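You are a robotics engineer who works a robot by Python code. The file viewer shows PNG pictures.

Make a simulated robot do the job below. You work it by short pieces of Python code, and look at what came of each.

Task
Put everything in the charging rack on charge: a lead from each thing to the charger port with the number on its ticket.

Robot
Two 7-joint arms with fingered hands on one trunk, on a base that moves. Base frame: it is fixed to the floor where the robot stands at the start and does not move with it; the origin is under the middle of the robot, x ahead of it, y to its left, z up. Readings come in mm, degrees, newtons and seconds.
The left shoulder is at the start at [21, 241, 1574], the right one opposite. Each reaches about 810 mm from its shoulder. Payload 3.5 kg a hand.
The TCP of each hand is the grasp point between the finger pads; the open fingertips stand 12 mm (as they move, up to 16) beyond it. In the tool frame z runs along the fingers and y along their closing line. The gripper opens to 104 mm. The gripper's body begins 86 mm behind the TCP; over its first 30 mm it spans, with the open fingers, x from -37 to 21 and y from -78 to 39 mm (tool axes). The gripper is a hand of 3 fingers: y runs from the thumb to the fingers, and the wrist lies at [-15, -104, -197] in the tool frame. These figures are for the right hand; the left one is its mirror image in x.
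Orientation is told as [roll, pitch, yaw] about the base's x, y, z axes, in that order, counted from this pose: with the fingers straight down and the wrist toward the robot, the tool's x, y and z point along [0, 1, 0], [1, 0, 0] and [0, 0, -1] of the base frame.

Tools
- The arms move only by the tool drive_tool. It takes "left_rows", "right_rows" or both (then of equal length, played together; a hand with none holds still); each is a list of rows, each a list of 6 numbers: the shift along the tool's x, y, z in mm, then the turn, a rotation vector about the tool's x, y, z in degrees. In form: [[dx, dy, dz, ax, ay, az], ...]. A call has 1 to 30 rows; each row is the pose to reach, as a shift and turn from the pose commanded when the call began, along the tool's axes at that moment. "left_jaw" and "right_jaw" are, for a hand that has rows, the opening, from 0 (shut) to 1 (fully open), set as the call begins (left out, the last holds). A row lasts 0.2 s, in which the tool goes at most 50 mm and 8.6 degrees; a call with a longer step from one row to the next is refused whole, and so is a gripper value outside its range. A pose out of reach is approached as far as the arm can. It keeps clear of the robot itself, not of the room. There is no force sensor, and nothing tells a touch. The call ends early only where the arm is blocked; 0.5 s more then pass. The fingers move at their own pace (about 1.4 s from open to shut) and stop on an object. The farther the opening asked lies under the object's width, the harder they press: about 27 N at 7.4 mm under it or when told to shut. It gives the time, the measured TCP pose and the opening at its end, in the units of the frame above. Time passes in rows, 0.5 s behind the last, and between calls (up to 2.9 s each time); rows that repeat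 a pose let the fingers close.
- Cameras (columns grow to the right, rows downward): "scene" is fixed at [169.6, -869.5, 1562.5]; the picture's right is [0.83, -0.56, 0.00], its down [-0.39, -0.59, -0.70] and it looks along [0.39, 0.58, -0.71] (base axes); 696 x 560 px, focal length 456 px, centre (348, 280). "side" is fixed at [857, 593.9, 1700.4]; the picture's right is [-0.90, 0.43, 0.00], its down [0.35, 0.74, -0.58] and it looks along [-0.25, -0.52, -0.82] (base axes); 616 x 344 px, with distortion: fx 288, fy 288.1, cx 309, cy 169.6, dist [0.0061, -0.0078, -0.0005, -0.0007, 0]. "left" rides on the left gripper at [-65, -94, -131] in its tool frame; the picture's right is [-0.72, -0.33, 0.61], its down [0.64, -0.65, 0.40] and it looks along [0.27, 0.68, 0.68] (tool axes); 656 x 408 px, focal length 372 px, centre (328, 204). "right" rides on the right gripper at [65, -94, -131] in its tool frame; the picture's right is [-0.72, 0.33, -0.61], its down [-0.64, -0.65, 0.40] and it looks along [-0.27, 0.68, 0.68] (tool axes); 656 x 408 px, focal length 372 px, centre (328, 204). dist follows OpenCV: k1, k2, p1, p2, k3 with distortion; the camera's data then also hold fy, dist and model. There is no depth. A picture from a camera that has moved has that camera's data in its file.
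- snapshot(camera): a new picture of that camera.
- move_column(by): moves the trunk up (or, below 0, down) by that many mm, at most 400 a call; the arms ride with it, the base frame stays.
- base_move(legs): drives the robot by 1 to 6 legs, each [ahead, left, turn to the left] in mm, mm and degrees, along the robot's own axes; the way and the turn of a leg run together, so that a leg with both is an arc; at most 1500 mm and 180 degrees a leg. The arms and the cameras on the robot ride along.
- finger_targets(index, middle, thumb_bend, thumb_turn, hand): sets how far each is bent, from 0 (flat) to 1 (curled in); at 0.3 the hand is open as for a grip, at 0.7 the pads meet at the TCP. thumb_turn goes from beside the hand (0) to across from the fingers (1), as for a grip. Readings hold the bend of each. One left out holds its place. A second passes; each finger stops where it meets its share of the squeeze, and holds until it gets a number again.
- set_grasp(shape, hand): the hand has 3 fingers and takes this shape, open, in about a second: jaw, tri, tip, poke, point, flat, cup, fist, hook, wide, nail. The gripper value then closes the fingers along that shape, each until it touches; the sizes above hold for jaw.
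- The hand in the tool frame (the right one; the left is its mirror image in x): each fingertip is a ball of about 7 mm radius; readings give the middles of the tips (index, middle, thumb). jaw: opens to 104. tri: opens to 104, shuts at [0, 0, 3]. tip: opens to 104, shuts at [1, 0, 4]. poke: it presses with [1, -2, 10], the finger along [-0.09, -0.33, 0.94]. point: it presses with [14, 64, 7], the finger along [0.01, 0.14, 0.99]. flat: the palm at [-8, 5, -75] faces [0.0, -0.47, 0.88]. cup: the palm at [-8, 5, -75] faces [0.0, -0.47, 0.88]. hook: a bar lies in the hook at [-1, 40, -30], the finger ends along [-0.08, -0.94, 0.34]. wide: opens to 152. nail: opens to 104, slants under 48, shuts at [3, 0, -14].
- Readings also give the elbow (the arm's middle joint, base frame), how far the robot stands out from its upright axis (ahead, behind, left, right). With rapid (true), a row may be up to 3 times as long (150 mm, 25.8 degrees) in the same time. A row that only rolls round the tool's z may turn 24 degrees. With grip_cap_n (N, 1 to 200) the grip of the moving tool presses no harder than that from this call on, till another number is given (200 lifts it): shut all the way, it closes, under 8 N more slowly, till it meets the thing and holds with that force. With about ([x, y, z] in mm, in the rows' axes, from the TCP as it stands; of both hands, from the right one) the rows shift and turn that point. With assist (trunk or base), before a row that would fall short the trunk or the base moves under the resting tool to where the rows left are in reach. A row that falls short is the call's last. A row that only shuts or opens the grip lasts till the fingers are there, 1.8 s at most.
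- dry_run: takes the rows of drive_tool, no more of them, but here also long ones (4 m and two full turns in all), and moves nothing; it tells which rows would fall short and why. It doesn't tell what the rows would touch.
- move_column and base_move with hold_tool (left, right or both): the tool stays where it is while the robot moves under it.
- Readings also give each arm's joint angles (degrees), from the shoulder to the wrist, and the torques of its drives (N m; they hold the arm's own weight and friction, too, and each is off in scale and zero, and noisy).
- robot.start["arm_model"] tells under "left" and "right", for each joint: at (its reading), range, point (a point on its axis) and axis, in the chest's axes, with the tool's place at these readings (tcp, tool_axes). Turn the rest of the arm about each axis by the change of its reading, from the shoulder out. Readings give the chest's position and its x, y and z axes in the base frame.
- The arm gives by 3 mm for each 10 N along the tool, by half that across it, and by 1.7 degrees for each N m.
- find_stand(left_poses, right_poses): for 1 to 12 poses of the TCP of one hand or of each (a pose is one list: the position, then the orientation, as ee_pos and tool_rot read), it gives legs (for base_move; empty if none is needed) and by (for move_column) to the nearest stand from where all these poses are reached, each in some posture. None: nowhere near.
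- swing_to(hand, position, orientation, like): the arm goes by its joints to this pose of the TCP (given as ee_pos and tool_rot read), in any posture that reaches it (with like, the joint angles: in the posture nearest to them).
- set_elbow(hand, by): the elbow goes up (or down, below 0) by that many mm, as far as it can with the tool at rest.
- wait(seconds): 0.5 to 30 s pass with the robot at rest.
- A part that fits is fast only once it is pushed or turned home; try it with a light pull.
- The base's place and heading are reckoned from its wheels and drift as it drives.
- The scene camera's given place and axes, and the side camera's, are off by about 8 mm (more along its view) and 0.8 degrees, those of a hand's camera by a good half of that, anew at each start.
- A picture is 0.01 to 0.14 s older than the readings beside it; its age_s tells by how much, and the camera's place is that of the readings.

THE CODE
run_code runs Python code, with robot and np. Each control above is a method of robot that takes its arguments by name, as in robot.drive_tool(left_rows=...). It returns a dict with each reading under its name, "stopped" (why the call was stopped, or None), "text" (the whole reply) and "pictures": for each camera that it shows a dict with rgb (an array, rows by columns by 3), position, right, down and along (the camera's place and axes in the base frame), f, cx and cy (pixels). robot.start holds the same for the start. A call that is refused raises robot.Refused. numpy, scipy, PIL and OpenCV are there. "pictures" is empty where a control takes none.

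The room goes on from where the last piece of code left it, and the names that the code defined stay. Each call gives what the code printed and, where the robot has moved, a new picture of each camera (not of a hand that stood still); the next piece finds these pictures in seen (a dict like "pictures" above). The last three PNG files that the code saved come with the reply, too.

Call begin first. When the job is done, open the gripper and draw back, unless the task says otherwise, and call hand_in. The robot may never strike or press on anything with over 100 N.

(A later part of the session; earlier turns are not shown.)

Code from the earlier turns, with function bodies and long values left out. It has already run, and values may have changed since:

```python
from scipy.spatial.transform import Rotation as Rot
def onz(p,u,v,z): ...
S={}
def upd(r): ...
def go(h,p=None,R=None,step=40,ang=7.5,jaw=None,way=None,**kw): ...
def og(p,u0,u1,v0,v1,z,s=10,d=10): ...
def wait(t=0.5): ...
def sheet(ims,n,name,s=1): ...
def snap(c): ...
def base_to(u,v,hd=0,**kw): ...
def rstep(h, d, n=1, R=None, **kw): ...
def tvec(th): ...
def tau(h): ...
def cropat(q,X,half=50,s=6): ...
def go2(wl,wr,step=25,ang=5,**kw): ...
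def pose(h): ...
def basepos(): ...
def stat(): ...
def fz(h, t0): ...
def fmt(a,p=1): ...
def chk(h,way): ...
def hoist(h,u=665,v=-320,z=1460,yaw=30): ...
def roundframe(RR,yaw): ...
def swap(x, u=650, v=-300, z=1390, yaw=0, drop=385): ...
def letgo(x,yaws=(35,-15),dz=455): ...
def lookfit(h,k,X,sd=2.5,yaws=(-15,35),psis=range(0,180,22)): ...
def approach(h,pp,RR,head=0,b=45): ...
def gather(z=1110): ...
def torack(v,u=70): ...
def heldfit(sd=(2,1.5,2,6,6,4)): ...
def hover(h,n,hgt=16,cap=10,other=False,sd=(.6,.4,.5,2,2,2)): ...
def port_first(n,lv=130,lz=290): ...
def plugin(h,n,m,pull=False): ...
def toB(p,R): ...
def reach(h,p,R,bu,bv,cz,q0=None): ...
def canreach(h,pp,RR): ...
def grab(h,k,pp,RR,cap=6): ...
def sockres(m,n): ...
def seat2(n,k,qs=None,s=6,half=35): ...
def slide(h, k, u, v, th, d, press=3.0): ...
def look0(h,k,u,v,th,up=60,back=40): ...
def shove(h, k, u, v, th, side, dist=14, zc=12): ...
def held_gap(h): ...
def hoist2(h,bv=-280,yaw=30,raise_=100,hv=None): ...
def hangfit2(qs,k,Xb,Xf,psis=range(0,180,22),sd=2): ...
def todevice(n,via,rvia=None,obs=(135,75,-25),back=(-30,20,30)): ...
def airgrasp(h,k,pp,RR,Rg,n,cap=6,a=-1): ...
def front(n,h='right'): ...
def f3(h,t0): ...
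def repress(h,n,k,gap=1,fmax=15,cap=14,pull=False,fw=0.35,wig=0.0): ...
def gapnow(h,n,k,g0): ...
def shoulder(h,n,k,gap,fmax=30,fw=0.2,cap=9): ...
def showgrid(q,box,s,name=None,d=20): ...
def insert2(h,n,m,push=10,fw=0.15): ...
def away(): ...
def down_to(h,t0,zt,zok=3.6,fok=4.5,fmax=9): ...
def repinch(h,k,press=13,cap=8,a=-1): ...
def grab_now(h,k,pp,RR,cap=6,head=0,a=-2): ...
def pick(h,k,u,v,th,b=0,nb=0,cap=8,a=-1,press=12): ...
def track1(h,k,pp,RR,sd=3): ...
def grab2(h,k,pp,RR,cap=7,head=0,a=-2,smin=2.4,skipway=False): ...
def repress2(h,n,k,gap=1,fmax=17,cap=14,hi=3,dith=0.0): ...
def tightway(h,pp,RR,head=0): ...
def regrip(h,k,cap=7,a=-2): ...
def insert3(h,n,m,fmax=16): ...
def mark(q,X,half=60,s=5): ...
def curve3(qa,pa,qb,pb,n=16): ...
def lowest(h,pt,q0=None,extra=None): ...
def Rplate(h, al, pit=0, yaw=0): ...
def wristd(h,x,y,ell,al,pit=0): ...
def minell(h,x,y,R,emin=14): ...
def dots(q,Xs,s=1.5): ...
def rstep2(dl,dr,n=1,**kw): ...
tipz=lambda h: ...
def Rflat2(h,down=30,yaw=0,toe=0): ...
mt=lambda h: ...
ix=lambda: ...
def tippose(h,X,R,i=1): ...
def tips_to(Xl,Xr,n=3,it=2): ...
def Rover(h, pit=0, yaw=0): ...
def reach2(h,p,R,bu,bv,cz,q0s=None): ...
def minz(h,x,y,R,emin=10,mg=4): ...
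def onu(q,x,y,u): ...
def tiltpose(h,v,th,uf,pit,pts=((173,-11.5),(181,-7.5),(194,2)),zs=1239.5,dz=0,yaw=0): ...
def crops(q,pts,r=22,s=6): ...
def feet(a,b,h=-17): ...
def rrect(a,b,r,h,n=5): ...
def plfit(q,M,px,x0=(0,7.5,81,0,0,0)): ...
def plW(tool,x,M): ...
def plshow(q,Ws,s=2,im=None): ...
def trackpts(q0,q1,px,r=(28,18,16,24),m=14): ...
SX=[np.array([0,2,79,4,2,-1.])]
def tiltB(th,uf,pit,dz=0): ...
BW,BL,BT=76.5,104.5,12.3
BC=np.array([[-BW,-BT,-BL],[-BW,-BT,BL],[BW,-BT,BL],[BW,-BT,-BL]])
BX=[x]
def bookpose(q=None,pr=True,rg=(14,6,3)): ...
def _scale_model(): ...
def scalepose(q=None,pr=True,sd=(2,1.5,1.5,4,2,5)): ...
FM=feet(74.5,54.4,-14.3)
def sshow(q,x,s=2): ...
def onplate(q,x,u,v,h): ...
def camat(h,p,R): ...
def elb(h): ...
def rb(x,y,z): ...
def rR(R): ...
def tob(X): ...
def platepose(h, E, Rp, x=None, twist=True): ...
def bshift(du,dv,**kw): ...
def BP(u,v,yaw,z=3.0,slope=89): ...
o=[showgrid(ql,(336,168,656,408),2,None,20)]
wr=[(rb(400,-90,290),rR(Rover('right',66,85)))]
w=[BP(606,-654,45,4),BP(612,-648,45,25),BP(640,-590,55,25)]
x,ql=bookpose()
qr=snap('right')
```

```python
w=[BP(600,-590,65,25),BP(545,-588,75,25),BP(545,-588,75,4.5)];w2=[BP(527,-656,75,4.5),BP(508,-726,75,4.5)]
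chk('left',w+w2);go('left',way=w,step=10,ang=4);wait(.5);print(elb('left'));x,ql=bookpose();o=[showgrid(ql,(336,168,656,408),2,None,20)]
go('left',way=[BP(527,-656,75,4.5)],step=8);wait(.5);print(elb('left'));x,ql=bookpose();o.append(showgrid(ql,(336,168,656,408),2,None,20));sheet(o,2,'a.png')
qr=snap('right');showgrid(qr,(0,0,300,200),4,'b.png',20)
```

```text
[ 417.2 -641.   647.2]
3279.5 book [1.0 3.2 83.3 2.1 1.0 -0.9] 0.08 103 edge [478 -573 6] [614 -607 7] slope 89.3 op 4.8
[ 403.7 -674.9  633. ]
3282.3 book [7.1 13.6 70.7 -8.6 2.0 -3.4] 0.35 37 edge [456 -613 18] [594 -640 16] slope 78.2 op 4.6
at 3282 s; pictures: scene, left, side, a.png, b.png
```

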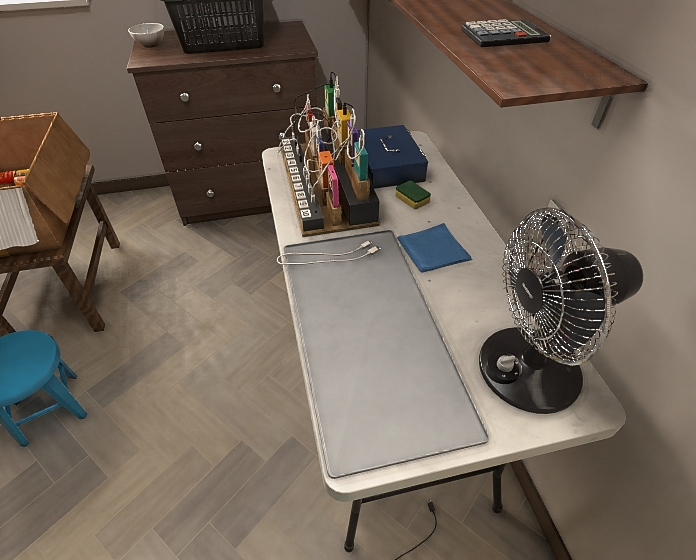

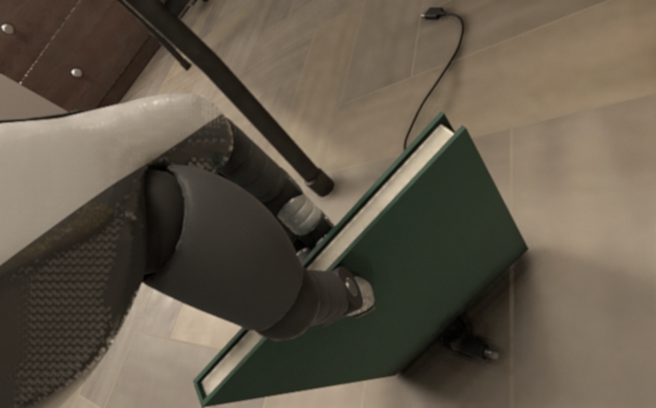

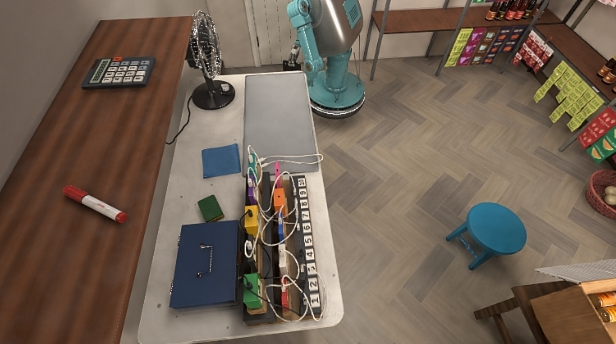

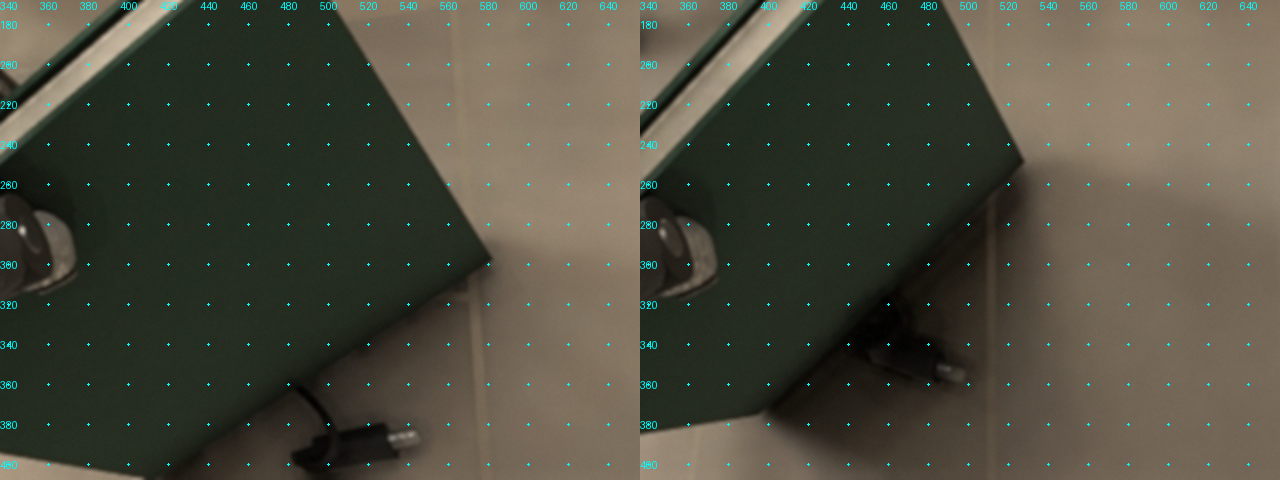

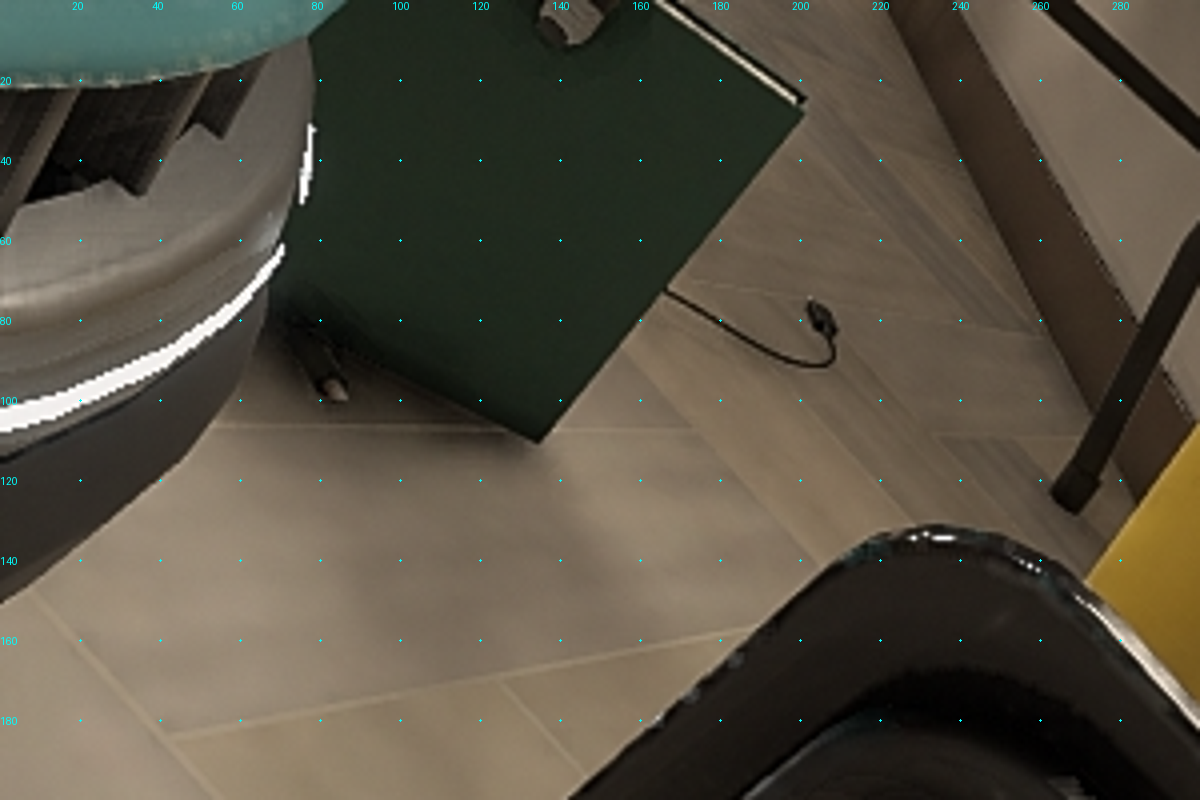

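```python
x,e=plfit(ql,np.array([BC[0],BC[1],BC[2],BC[3],BC[0]+[0,BT,0]]),np.array([(463,126),(528,249),(398,374),(204,406),(443,112)]),(0,20,80,-10,0,0));print(fmt(x),e);BX[0]=x;x,_=bookpose(ql)
E=plW(ql['tool'],x,[[0,0,BL]])[0];print(E)
w=[BP(E[0]-4,E[1]-15,75,5.5,84),BP(E[0]-13,E[1]-50,75,5.5,84)]
chk('left',w);go('left',way=w,step=8,ang=2);wait(.5);print(elb('left'));x,ql=bookpose();plshow(ql,[plW(ql['tool'],x,BC)]).save('a.png')
```

```text
[3.8 18.5 81.1 -10.2 0.6 -8.6] 1.281979385439043
3282.3 book [4.6 19.5 80.0 -10.4 0.9 -8.6] 0.17 97 edge [461 -610 7] [601 -626 10] slope 76.6 op 4.6
[ 531.  -618.2    8.9]
[ 394.8 -666.4  642.1]
3285.2 book [2.4 25.2 77.6 -14.0 0.8 -5.5] 0.18 94 edge [454 -644 8] [592 -667 9] slope 80.2 op 5.8
at 3285 s; pictures: scene, left, side, a.png
```

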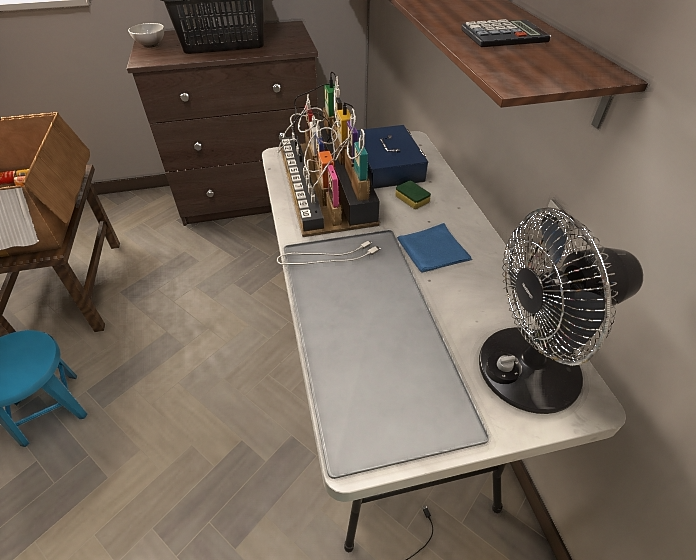

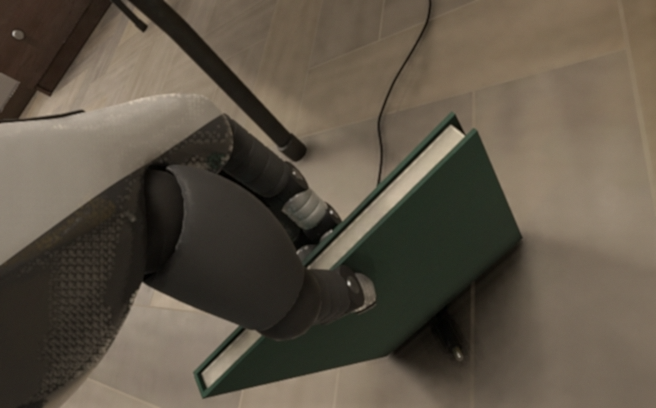

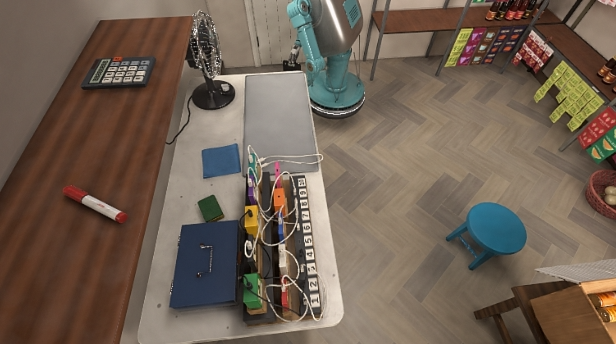

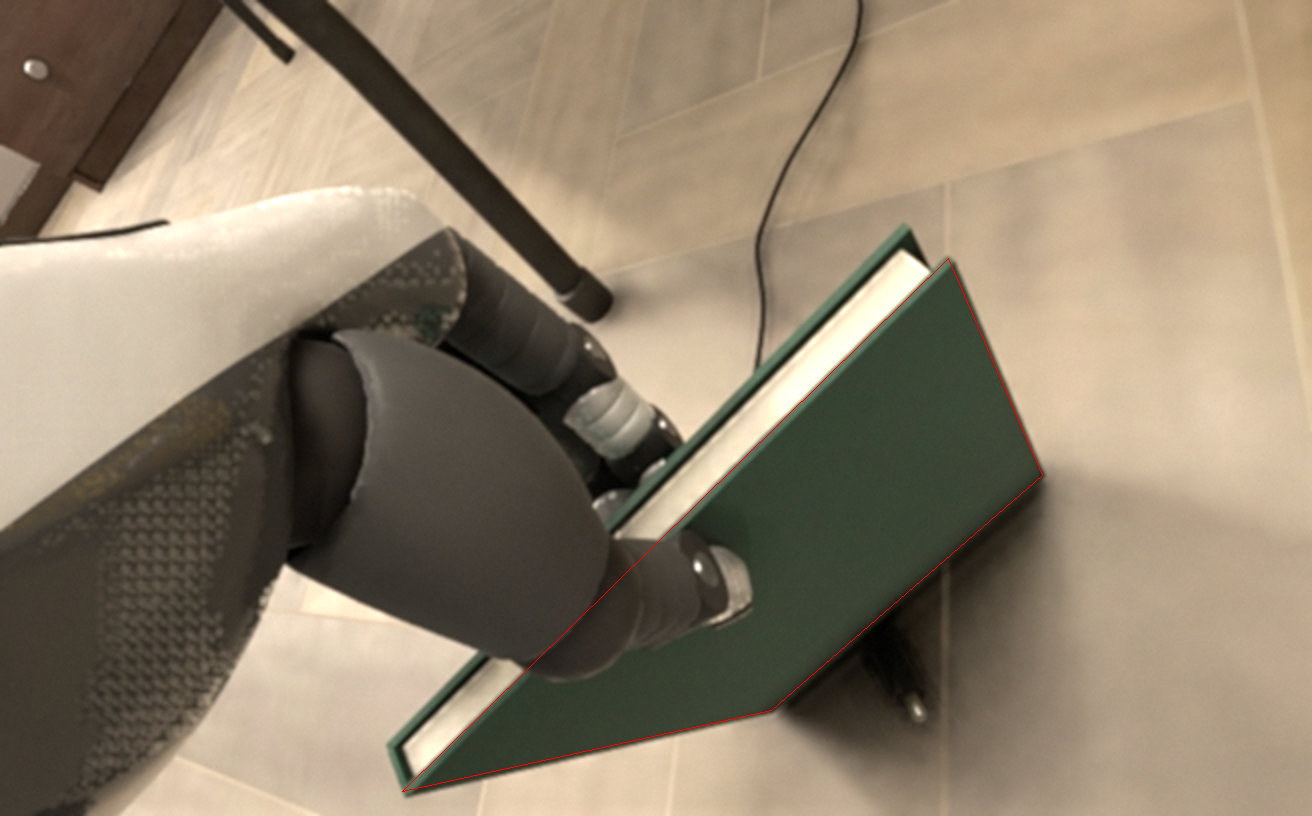

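```python
d=-tvec(75)*75;chk('left',[(pose('left')[0]+d,pose('left')[1])]);rstep('left',d,10);wait(.5);x,ql=bookpose();o=[showgrid(ql,(336,168,656,408),2,None,20)]
rstep('left',tvec(75)*20+[0,0,4],3);rstep('left',tvec(75)*10+[0,0,25],3);go('left',R=Rover('left',80,75),step=8,ang=4);wait(.5)
BX[0]=np.array([2,10,82,-4,1,-3.]);x,ql=bookpose(rg=(24,14,6,3));o.append(showgrid(ql,(336,168,656,408),2,None,20));sheet(o,2,'a.png');plshow(ql,[plW(ql['tool'],x,BC)]).save('b.png')
```

```text
3288.4 book [1.4 25.6 77.4 -13.9 0.6 1.0] 0.04 84 edge [439 -710 8] [574 -748 8] slope 80.2 op 5.9
3292.6 book [0.5 4.9 82.9 1.6 -0.8 -3.2] 0.1 106 edge [447 -688 32] [584 -718 36] slope 81.4 op 4.7
at 3293 s; pictures: scene, left, side, a.png, b.png
```

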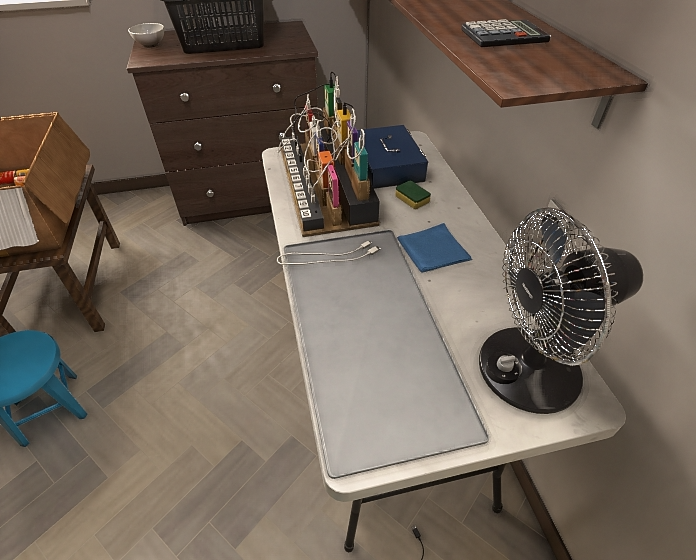

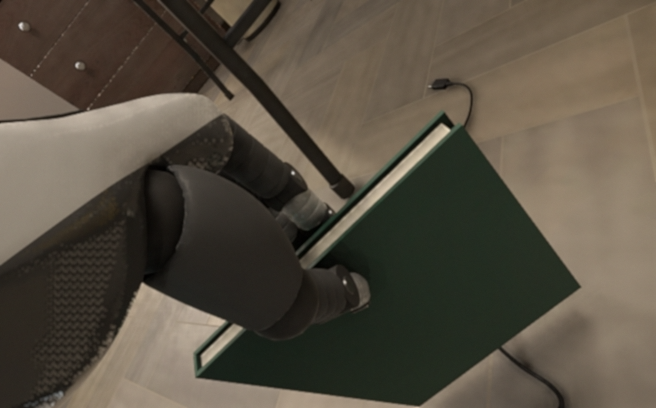

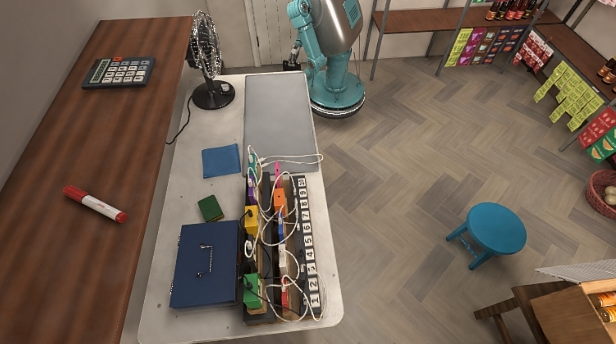

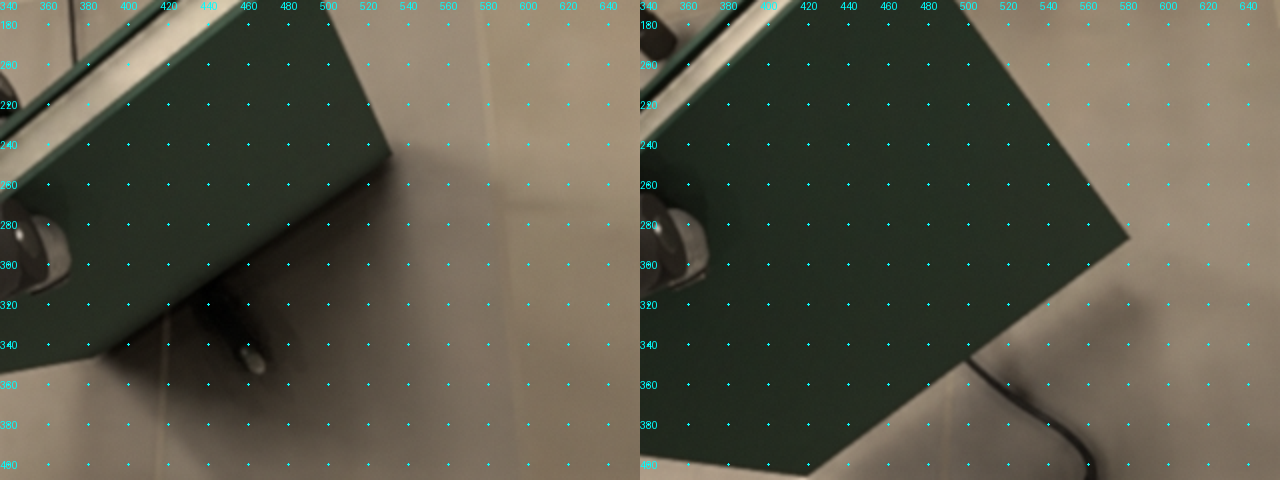

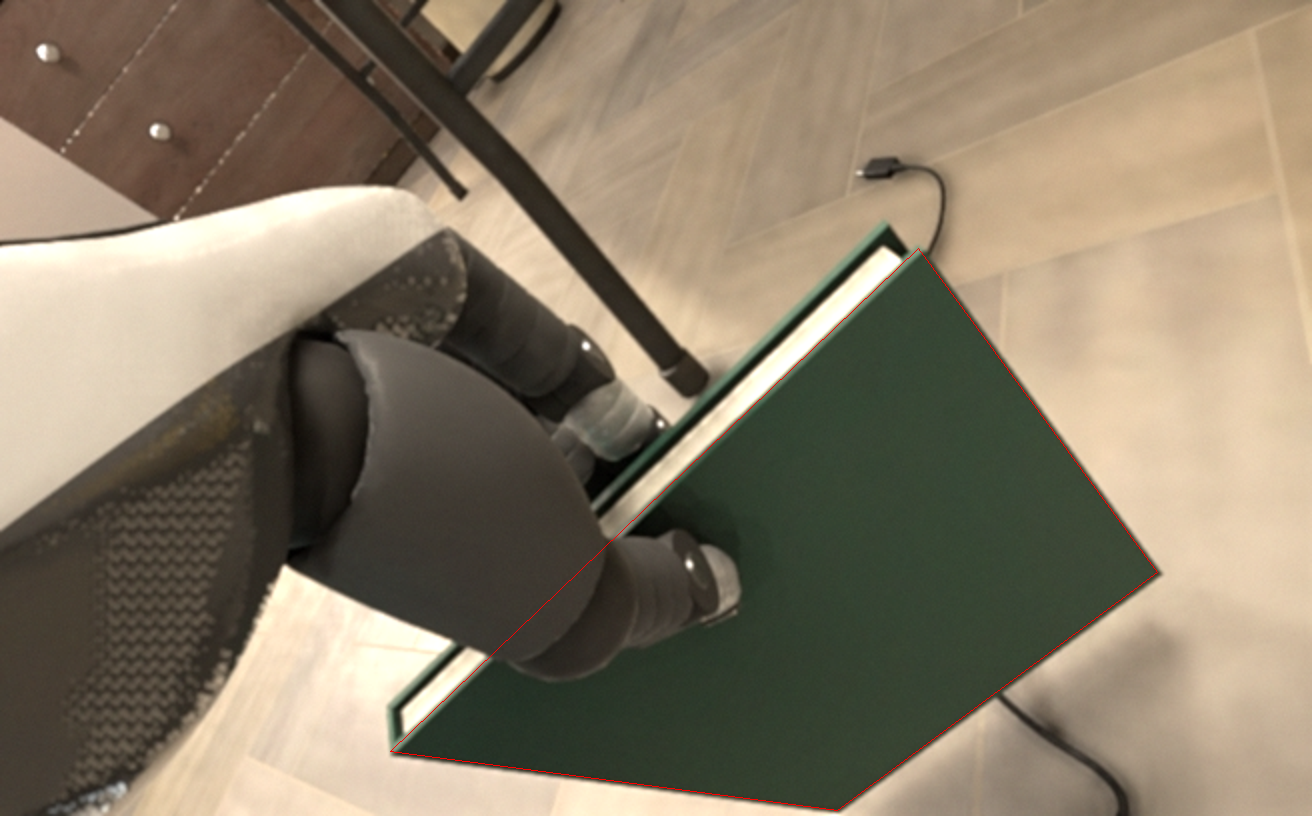

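```python
print([fmt(onz(ql,*p,2),0) for p in [(500,347),(545,380),(562,400)]])
wl=[(rb(300,400,235),rR(Rover('left',80,70))),(rb(380,330,235),rR(Rover('left',80,20))),(rb(390,230,235),rR(Rover('left',80,-35))),(rb(360,140,235),rR(Rover('left',80,-90)))]
chk('left',wl)
for w in wl: go('left',way=[w],step=15,ang=6);print(fmt(elb('left'),0),S['left_joint angles'])
wr=[(rb(360,-140,255),rR(Rover('right',66,90)))];chk('right',wr);go('right',way=wr,step=12,ang=4);wait(.5);stat();print(S['stands out'],tob(elb('left')),tob(elb('right')))
x,qr=scalepose();x,ql=bookpose()
```

```text
['[517 -703 2]', '[521 -742 2]', '[518 -758 2]']
Traceback (most recent call last):
  File "code390", line 3, in <module>
    chk('left',wl)
    ~~~^^^^^^^^^^^
  File "code87", line 4, in chk
    if 'every row is in reach' not in t: raise Exception(t.split('\n')[0])
                                         ^^^^^^^^^^^^^^^^^^^^^^^^^^^^^^^^^
Exception: left hand would fall short: row 4 (row 4: joint 5 at its end (1 is at the shoulder); short by 41.0 mm and 132.0 degrees; another posture of the arm reaches the last pose; with assist the robot looks for a place from which the rows are in reach)
at 3293 s; pictures: scene, side
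```

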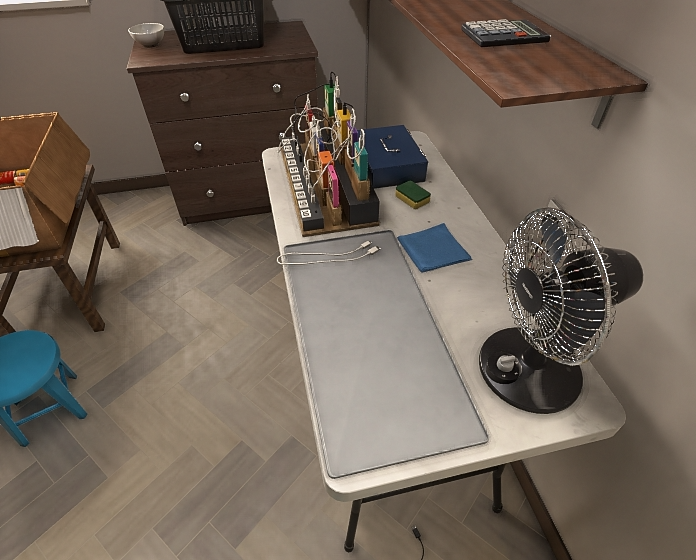

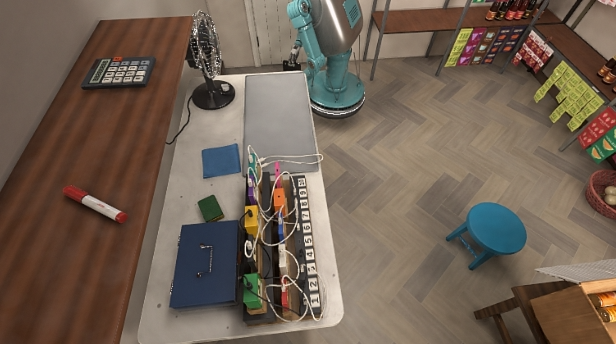

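```python
for w in wl: chk('left',[w]);go('left',way=[w],step=15,ang=6);print(fmt(elb('left'),0),S['left_joint angles'])
wr=[(rb(360,-140,255),rR(Rover('right',66,90)))];chk('right',wr);go('right',way=wr,step=12,ang=4);wait(.5);stat();print(S['stands out'],tob(elb('left')),tob(elb('right')))
x,qr=scalepose();x,ql=bookpose()
```

```text
[461 -652 636] [3.3, 24.9, -29.5, 76.3, 138.4, 65.4, -47.8]
[512 -631 645] [10.7, 35.0, -45.9, 75.9, 120.5, 42.6, -57.2]
go err left 3.3 0.5
[588 -650 656] [29.0, 41.8, -70.1, 70.7, 73.3, 17.6, -34.0]
[689 -771 676] [67.5, 29.3, -127.8, 63.6, 31.5, 23.8, 5.6]
base [ 204.8 -913.3] -30.2 chest [ 348.1 -999.2  907.9] t 3304.9
left [ 584.9 -972.6  235.6] rpy [  -0.  -10. -120.] open 4.5 q [  68   29 -128   64   32   24    6] elb [ 689. -771.  676.]
right [  446.4 -1217.6   256.8] rpy [  0. -24.  60.] open 7.2 q [  26   20  -26   53  100  -64 -129] elb [  212. -1306.   611.]
[431.0, 240.0, 444.0, 402.0] [346.9 366.4 676.1] [ 203.7 -335.5  610.8]
3304.9 scale [-1.0 -13.5 90.7 12.6 6.6 -3.1] piv [-10.3 -3.0 10.6] 20.4 edge [403 -1145 68] [516 -1198 56] slope 76.9 op 7.2
3304.9 book [0.8 0.0 83.1 3.9 0.0 1.1] 0.05 101 edge [632 -1032 50] [512 -959 50] slope 83.6 op 4.5
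at 3305 s; pictures: scene, right, left, side
```

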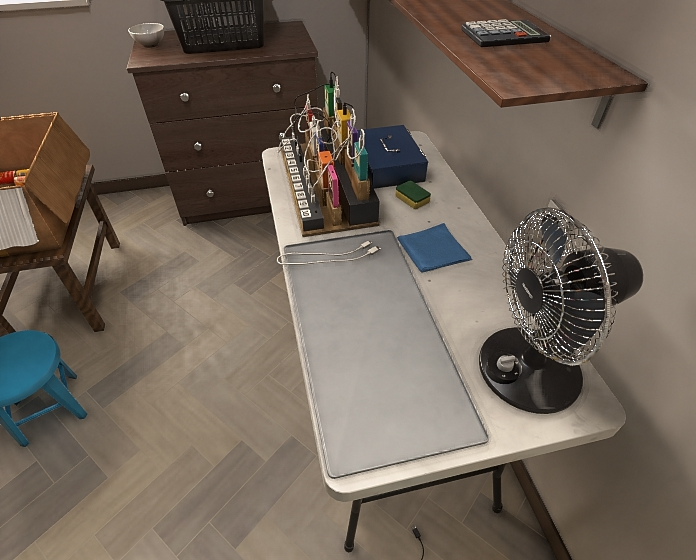

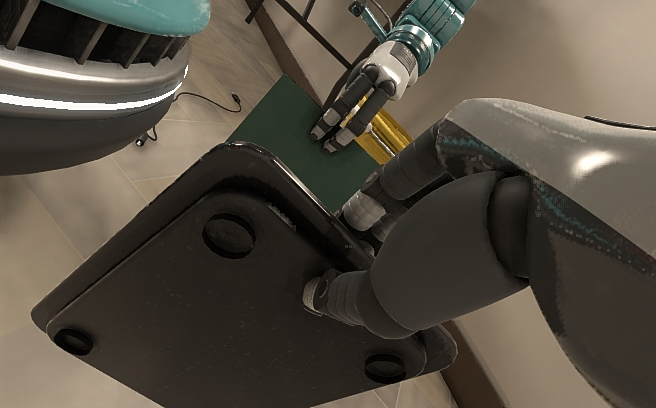

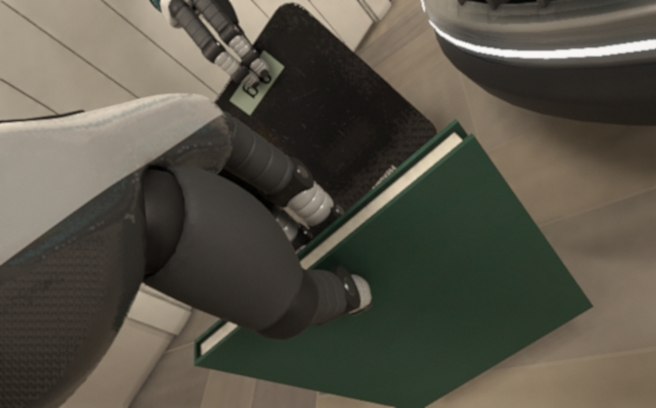

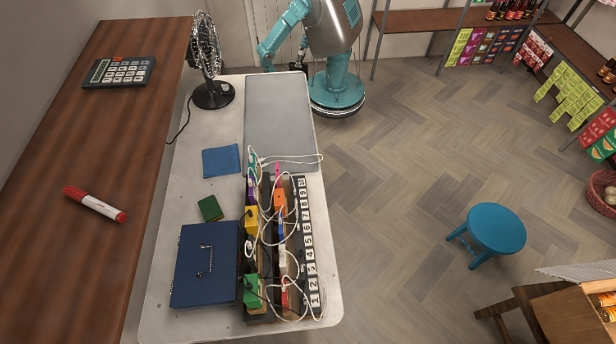

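```python
print([fmt(onz(qr,*p,6),0) for p in [(137,144),(143,140),(150,134),(156,138),(175,97),(205,97),(228,110),(237,97)]])
og(qr,440,640,-840,-640,6,3.5,20).save('a.png')
base_to(390,-1090,-30.2);stat()
upd(robot.base_move(legs=[[0,0,50]]));stat()
```

```text
['[487 -796 6]', '[496 -779 6]', '[508 -754 6]', '[517 -757 6]', '[561 -582 6]', '[640 -500 6]', '[704 -494 6]', '[753 -382 6]']
base [  389.1 -1085.8] -29.9 chest [  533.3 -1171.6   907.4] t 3307.0
left [  768.8 -1145.8   235.2] rpy [   0.  -10. -120.] open 5.5 q [  68   29 -128   64   32   24    6] elb [ 872. -941.  675.]
right [  631.3 -1388.8   256.1] rpy [  0. -24.  60.] open 7.2 q [  26   20  -26   53  100  -64 -129] elb [  395. -1476.   610.]
base [  382.3 -1084.3] 19.6 chest [  547.  -1029.7   908.4] t 3309.7
left [ 677.8 -833.   236.9] rpy [  0. -10. -70.] open 5.5 q [  67   29 -128   64   32   24    6] elb [ 590. -623.  675.]
right [  777.7 -1095.4   257.5] rpy [  0. -24. 110.] open 7.2 q [  26   20  -26   53  100  -64 -129] elb [  690. -1332.   611.]
at 3310 s; pictures: scene, right, left, side, a.png
```

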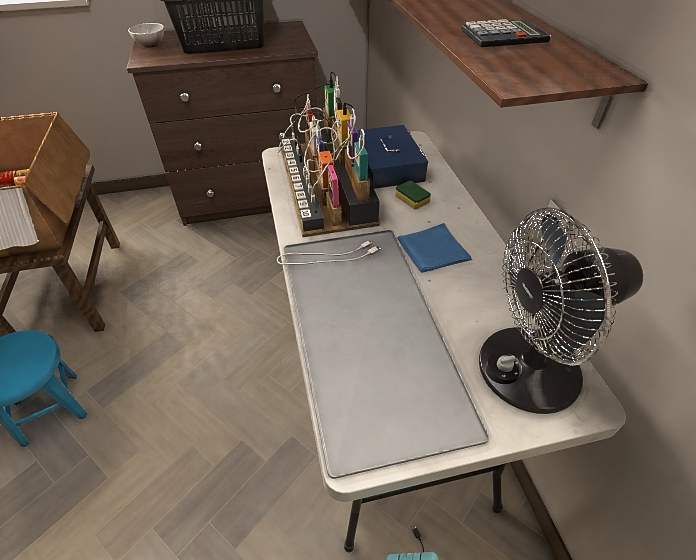

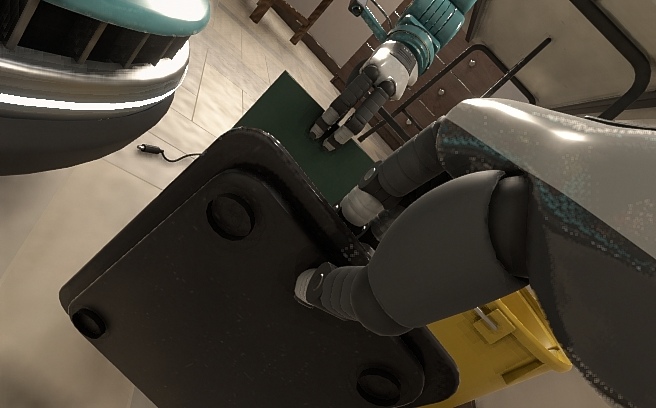

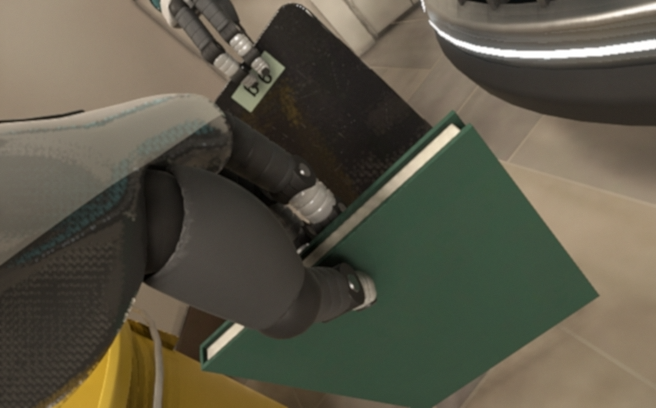

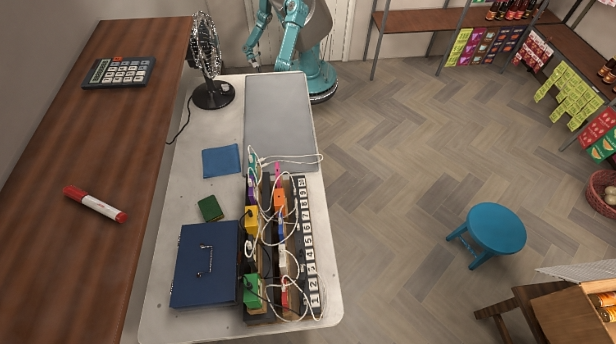

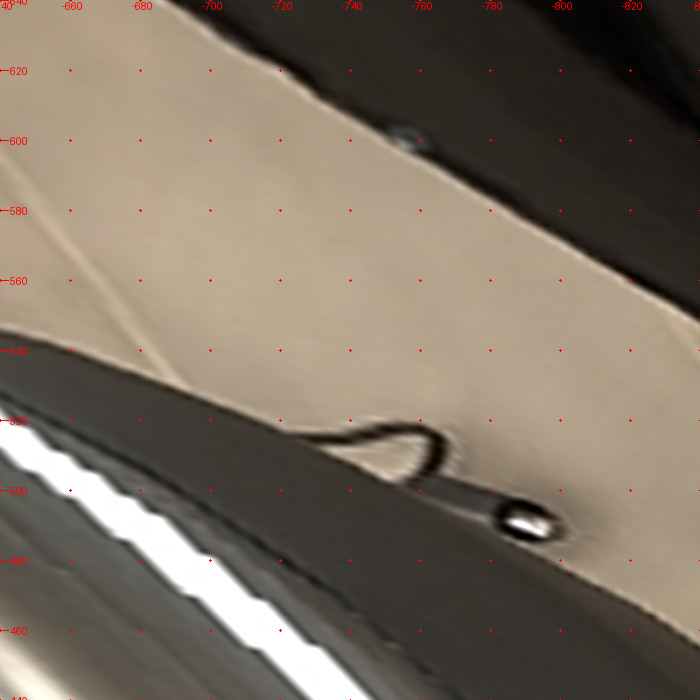

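```python
print([fmt(onz(seen_q,*p,6),0) for seen_q in [snap('right')] for p in [(138,147),(151,149),(163,151)]])
upd(robot.base_move(legs=[[0,0,50.4]]));stat()
PL=np.array([495,-777,6.]);print(tob(PL));d=tob(PL)-[335,0,6];upd(robot.base_move(legs=[[float(d[0]),float(d[1]),0]]));wait(.5);print(tob(PL),basepos())
x,qr=scalepose();x,ql=bookpose();sheet([dots(qr,[PL],1),dots(ql,[PL],1)],2,'a.png')
```

```text
['[486 -796 6]', '[492 -774 6]', '[498 -753 6]']
base [  387.2 -1087.1] 69.1 chest [ 446.4 -928.3  906.3] t 3312.2
left [ 384.5 -700.1  235.4] rpy [  0. -10. -21.] open 5.2 q [  67   29 -128   64   32   24    6] elb [ 165. -631.  676.]
right [ 647.  -796.   256.4] rpy [  0. -24. 159.] open 6.5 q [  26   20  -26   53  100  -64 -129] elb [  770. -1016.   609.]
[328.1   9.8   6. ]
[333.5  -0.1   6. ] (array([  375.5, -1088.4]), 69.01711911946742)
3313.8 scale [7.5 -11.0 91.8 10.6 9.1 -6.8] piv [-5.4 -2.7 11.9] 25.1 edge [566 -866 70] [591 -743 55] slope 74.4 op 6.9
3313.8 book [-1.1 -0.2 83.3 3.8 -0.6 -3.7] 0.06 93 edge [418 -648 50] [376 -781 53] slope 83.5 op 4.9
at 3314 s; pictures: scene, right, left, side, a.png
```

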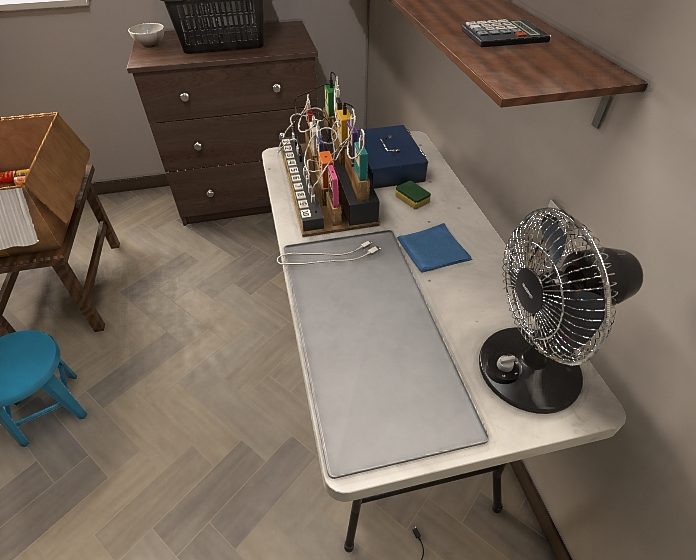

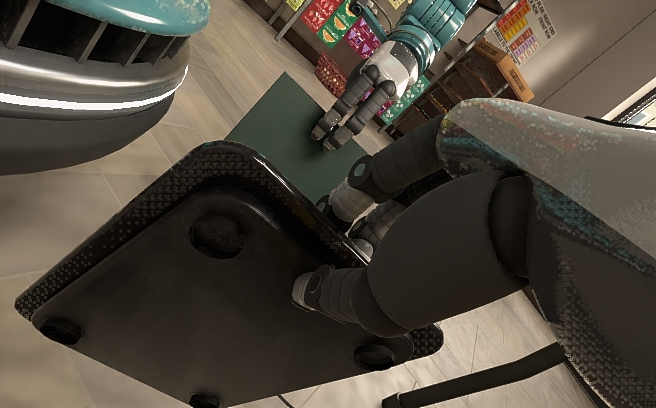

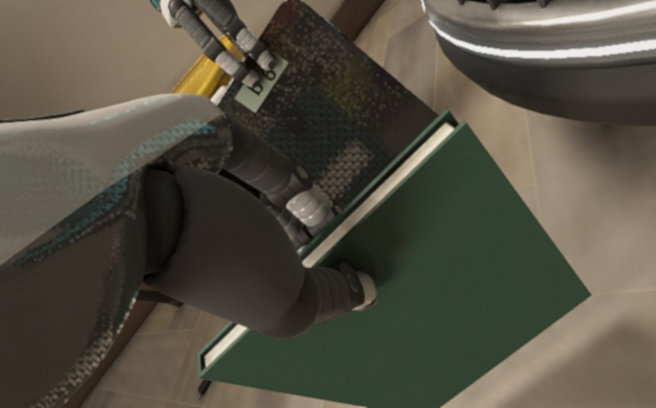

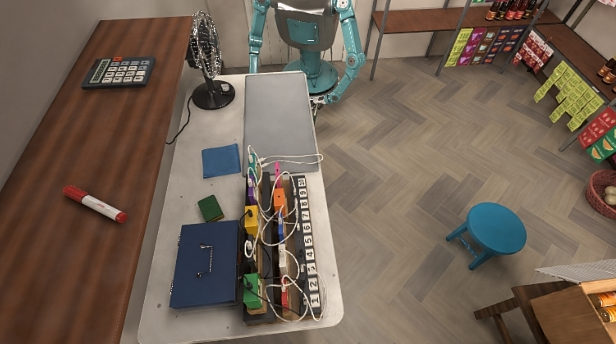

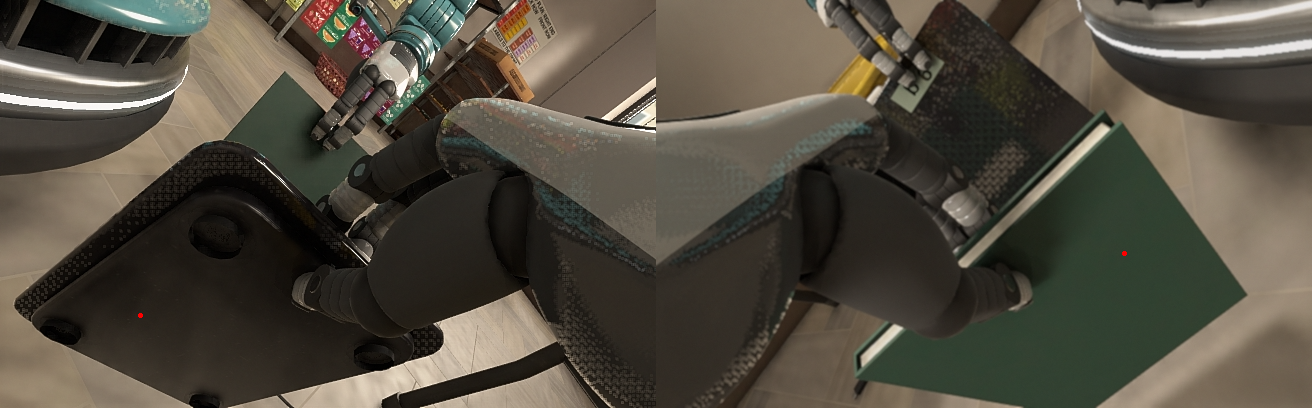

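```python
x,e=plfit(qr,FM[[0,1,3]],np.array([(216.5,236.5),(60,331),(375,356)]),SX[0]);Rm=Rot.from_rotvec(np.radians(x[3:]))
print(fmt(x),'thumb in plate frame',fmt(Rm.inv().apply(np.array(S['right_fingertips'][2])-x[:3])),S['right_fingertips'])
SX[0]=x;x,_=scalepose(qr);sshow(qr,x).save('a.png');cropat(ql,pose('right')[0],60,7).save('b.png')
```

```text
[8.0 -11.5 88.9 10.4 9.5 -7.6] thumb in plate frame [8.3 -15.0 -84.3] [[9.1, 11.0, 3.8], [-11.0, 14.5, 2.7], [1.1, -11.0, 3.2]]
3313.8 scale [7.5 -11.1 91.7 10.6 9.1 -6.8] piv [-5.3 -2.8 11.8] 25.4 edge [566 -866 70] [591 -743 55] slope 74.4 op 6.9
at 3314 s; pictures: a.png, b.png
```

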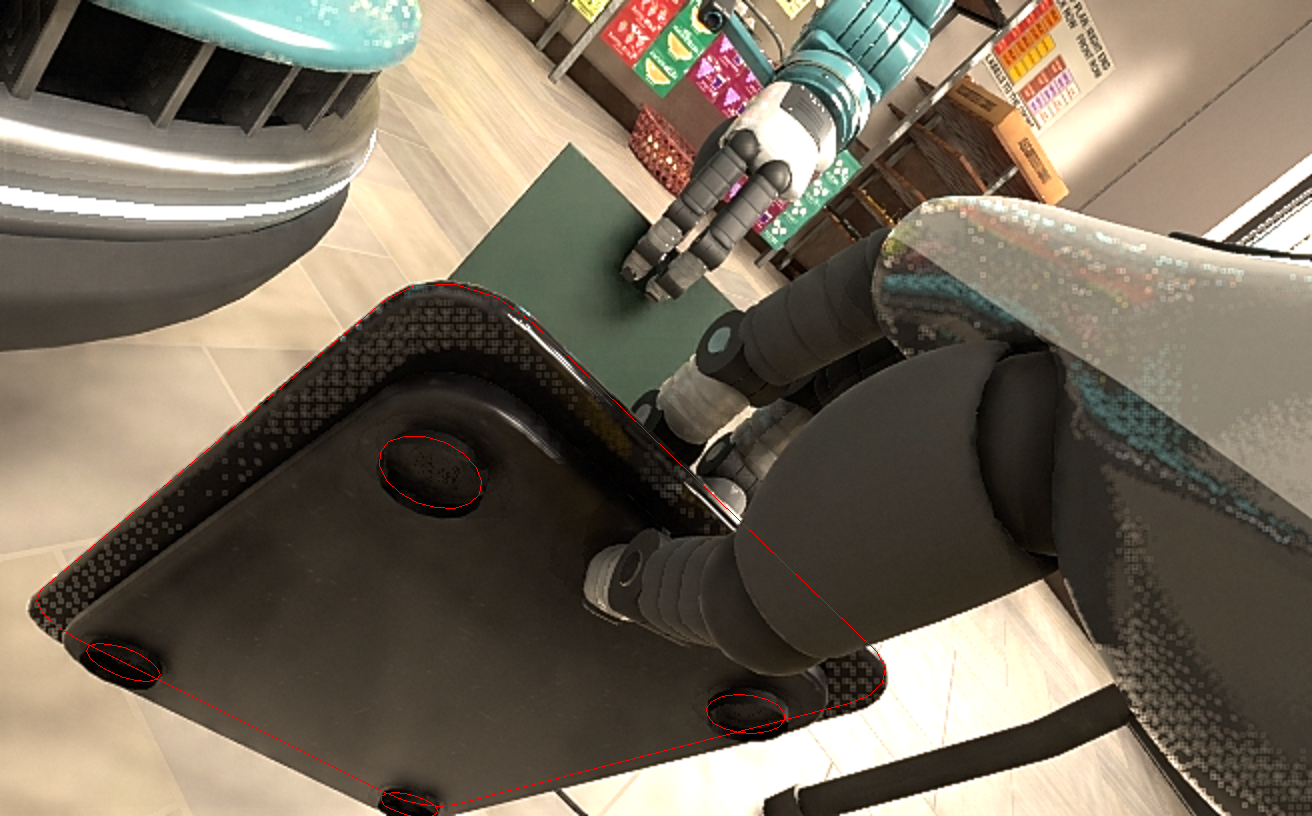

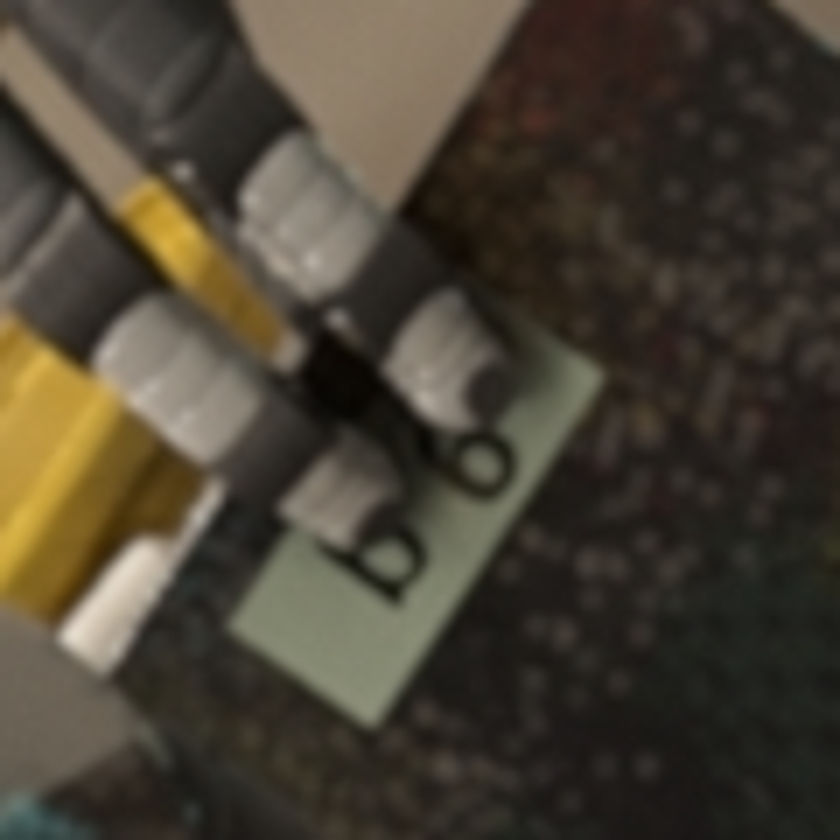

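```python
def handpose(h,E,al,delta,x=None):
    # robot axes: hand lean al, plate assumed at delta in the hand; E: middle of the plate's lower edge (inner face)
    x=np.array((BX if h=='left' else SX)[0] if x is None else x,float);hl=BL if h=='left' else 109.5;s=1 if h=='right' else -1
    pv=np.array([0,-6.,-83.]);R0_=Rot.from_rotvec(np.radians(x[3:]));piv=x[:3]+R0_.apply(pv)
    Rl=Rot.from_rotvec(np.radians([delta,x[4],0])).as_matrix();t=piv-Rl@pv
    R=rR(Rover(h,90-al+delta,s*90))@Rl.T
    return rb(*E)-R@(t+Rl@[0,0,hl]),R
def edges_b():
    x,qr=scalepose(pr=False);y,ql=bookpose(pr=False)
    a=[tob(p) for p in plW(qr['tool'],x,[[63,0,109.5],[-63,0,109.5]])];b=[tob(p) for p in plW(ql['tool'],y,[[-70,0,BL],[70,0,BL]])]
    print(S['time'],'scale',fmt(x),fmt(a[0]),fmt(a[1]),'| book',fmt(y),fmt(b[0]),fmt(b[1]));return qr,ql
wr=[handpose('right',[345,-55,14],20.5,10.5)];wl=[handpose('left',[340,55,14],15,3.8)]
chk('right',wr+[handpose('right',[345,-6,-3],20.5,13)]);chk('left',wl+[handpose('left',[340,6,0],15,5)])
go2(wl,wr,step=8,ang=3);wait(1);qr,ql=edges_b();stat()
```

```text
3317.2 scale [5.3 -12.6 91.4 12.2 11.0 -3.1] [280.8 -66.3 15.4] [406.5 -58.4 12.8] | book [0.6 -1.1 83.2 4.2 -0.6 -4.2] [270.0 52.7 14.4] [409.6 62.3 11.1]
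base [  375.5 -1088.4] 69.0 chest [ 435.7 -931.8  909.1] t 3317.2
left [ 406.6 -736.1  196.2] rpy [  0. -15. -21.] open 5.2 q [  57   17 -126   41   31   36    8] elb [ 202. -689.  631.]
right [ 588.  -808.   212.2] rpy [ -9. -20. 160.] open 7.6 q [  22   12  -24   46   99  -53 -145] elb [  712. -1026.   598.]
at 3317 s; pictures: scene, right, left, side
```

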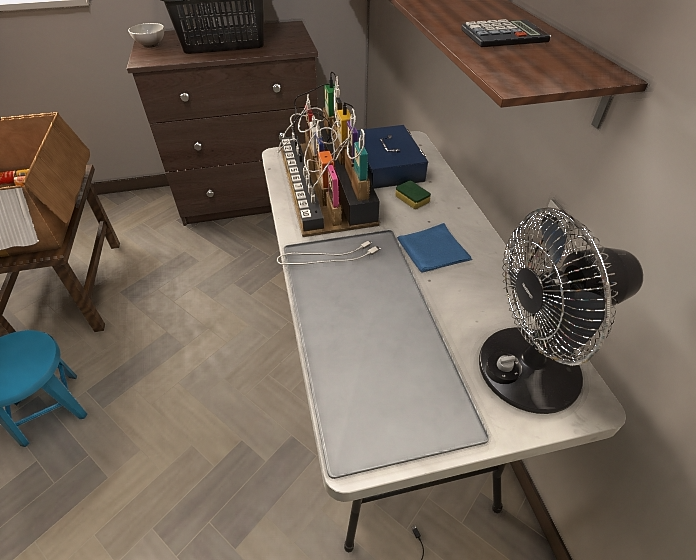

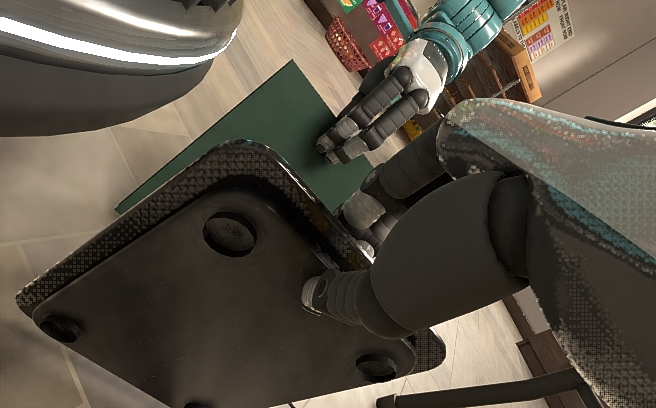

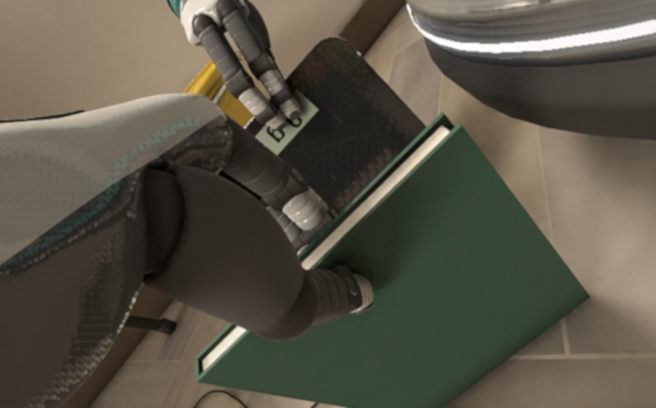

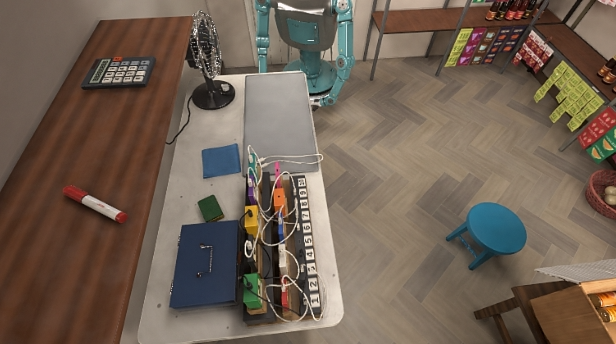

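```python
def floortouch(h,n=9,thr=2.5):
    rstep(h,[0,0,-4],2);t0=tau(h);z0=pose(h)[0][2];log=[]
    for i in range(n):
        rstep(h,[0,0,-1.8]);f=fz(h,t0);log.append('%.1f:%.1f'%(pose(h)[0][2],f))
        if f>thr: break
    print(h,round(z0,1),' '.join(log));return f
floortouch('right');floortouch('left');wait(.5);qr,ql=edges_b();print(pose('right')[0],pose('left')[0])
```

```text
right 207.4 206.2:0.4 204.9:0.6 201.6:1.5 200.8:1.1 199.8:1.7 199.8:5.1
left 191.2 190.5:0.4 190.7:1.1 188.7:3.9
3325.2 scale [7.4 -6.2 92.3 8.2 10.7 -6.0] [278.6 -54.8 2.8] [403.8 -40.9 2.9] | book [1.8 -0.7 82.9 3.8 0.6 -4.0] [276.5 51.1 5.8] [416.1 61.2 6.0]
[ 586.7 -809.1  198.5] [ 407.7 -734.1  188.7]
at 3325 s; pictures: scene, right, left, side
```

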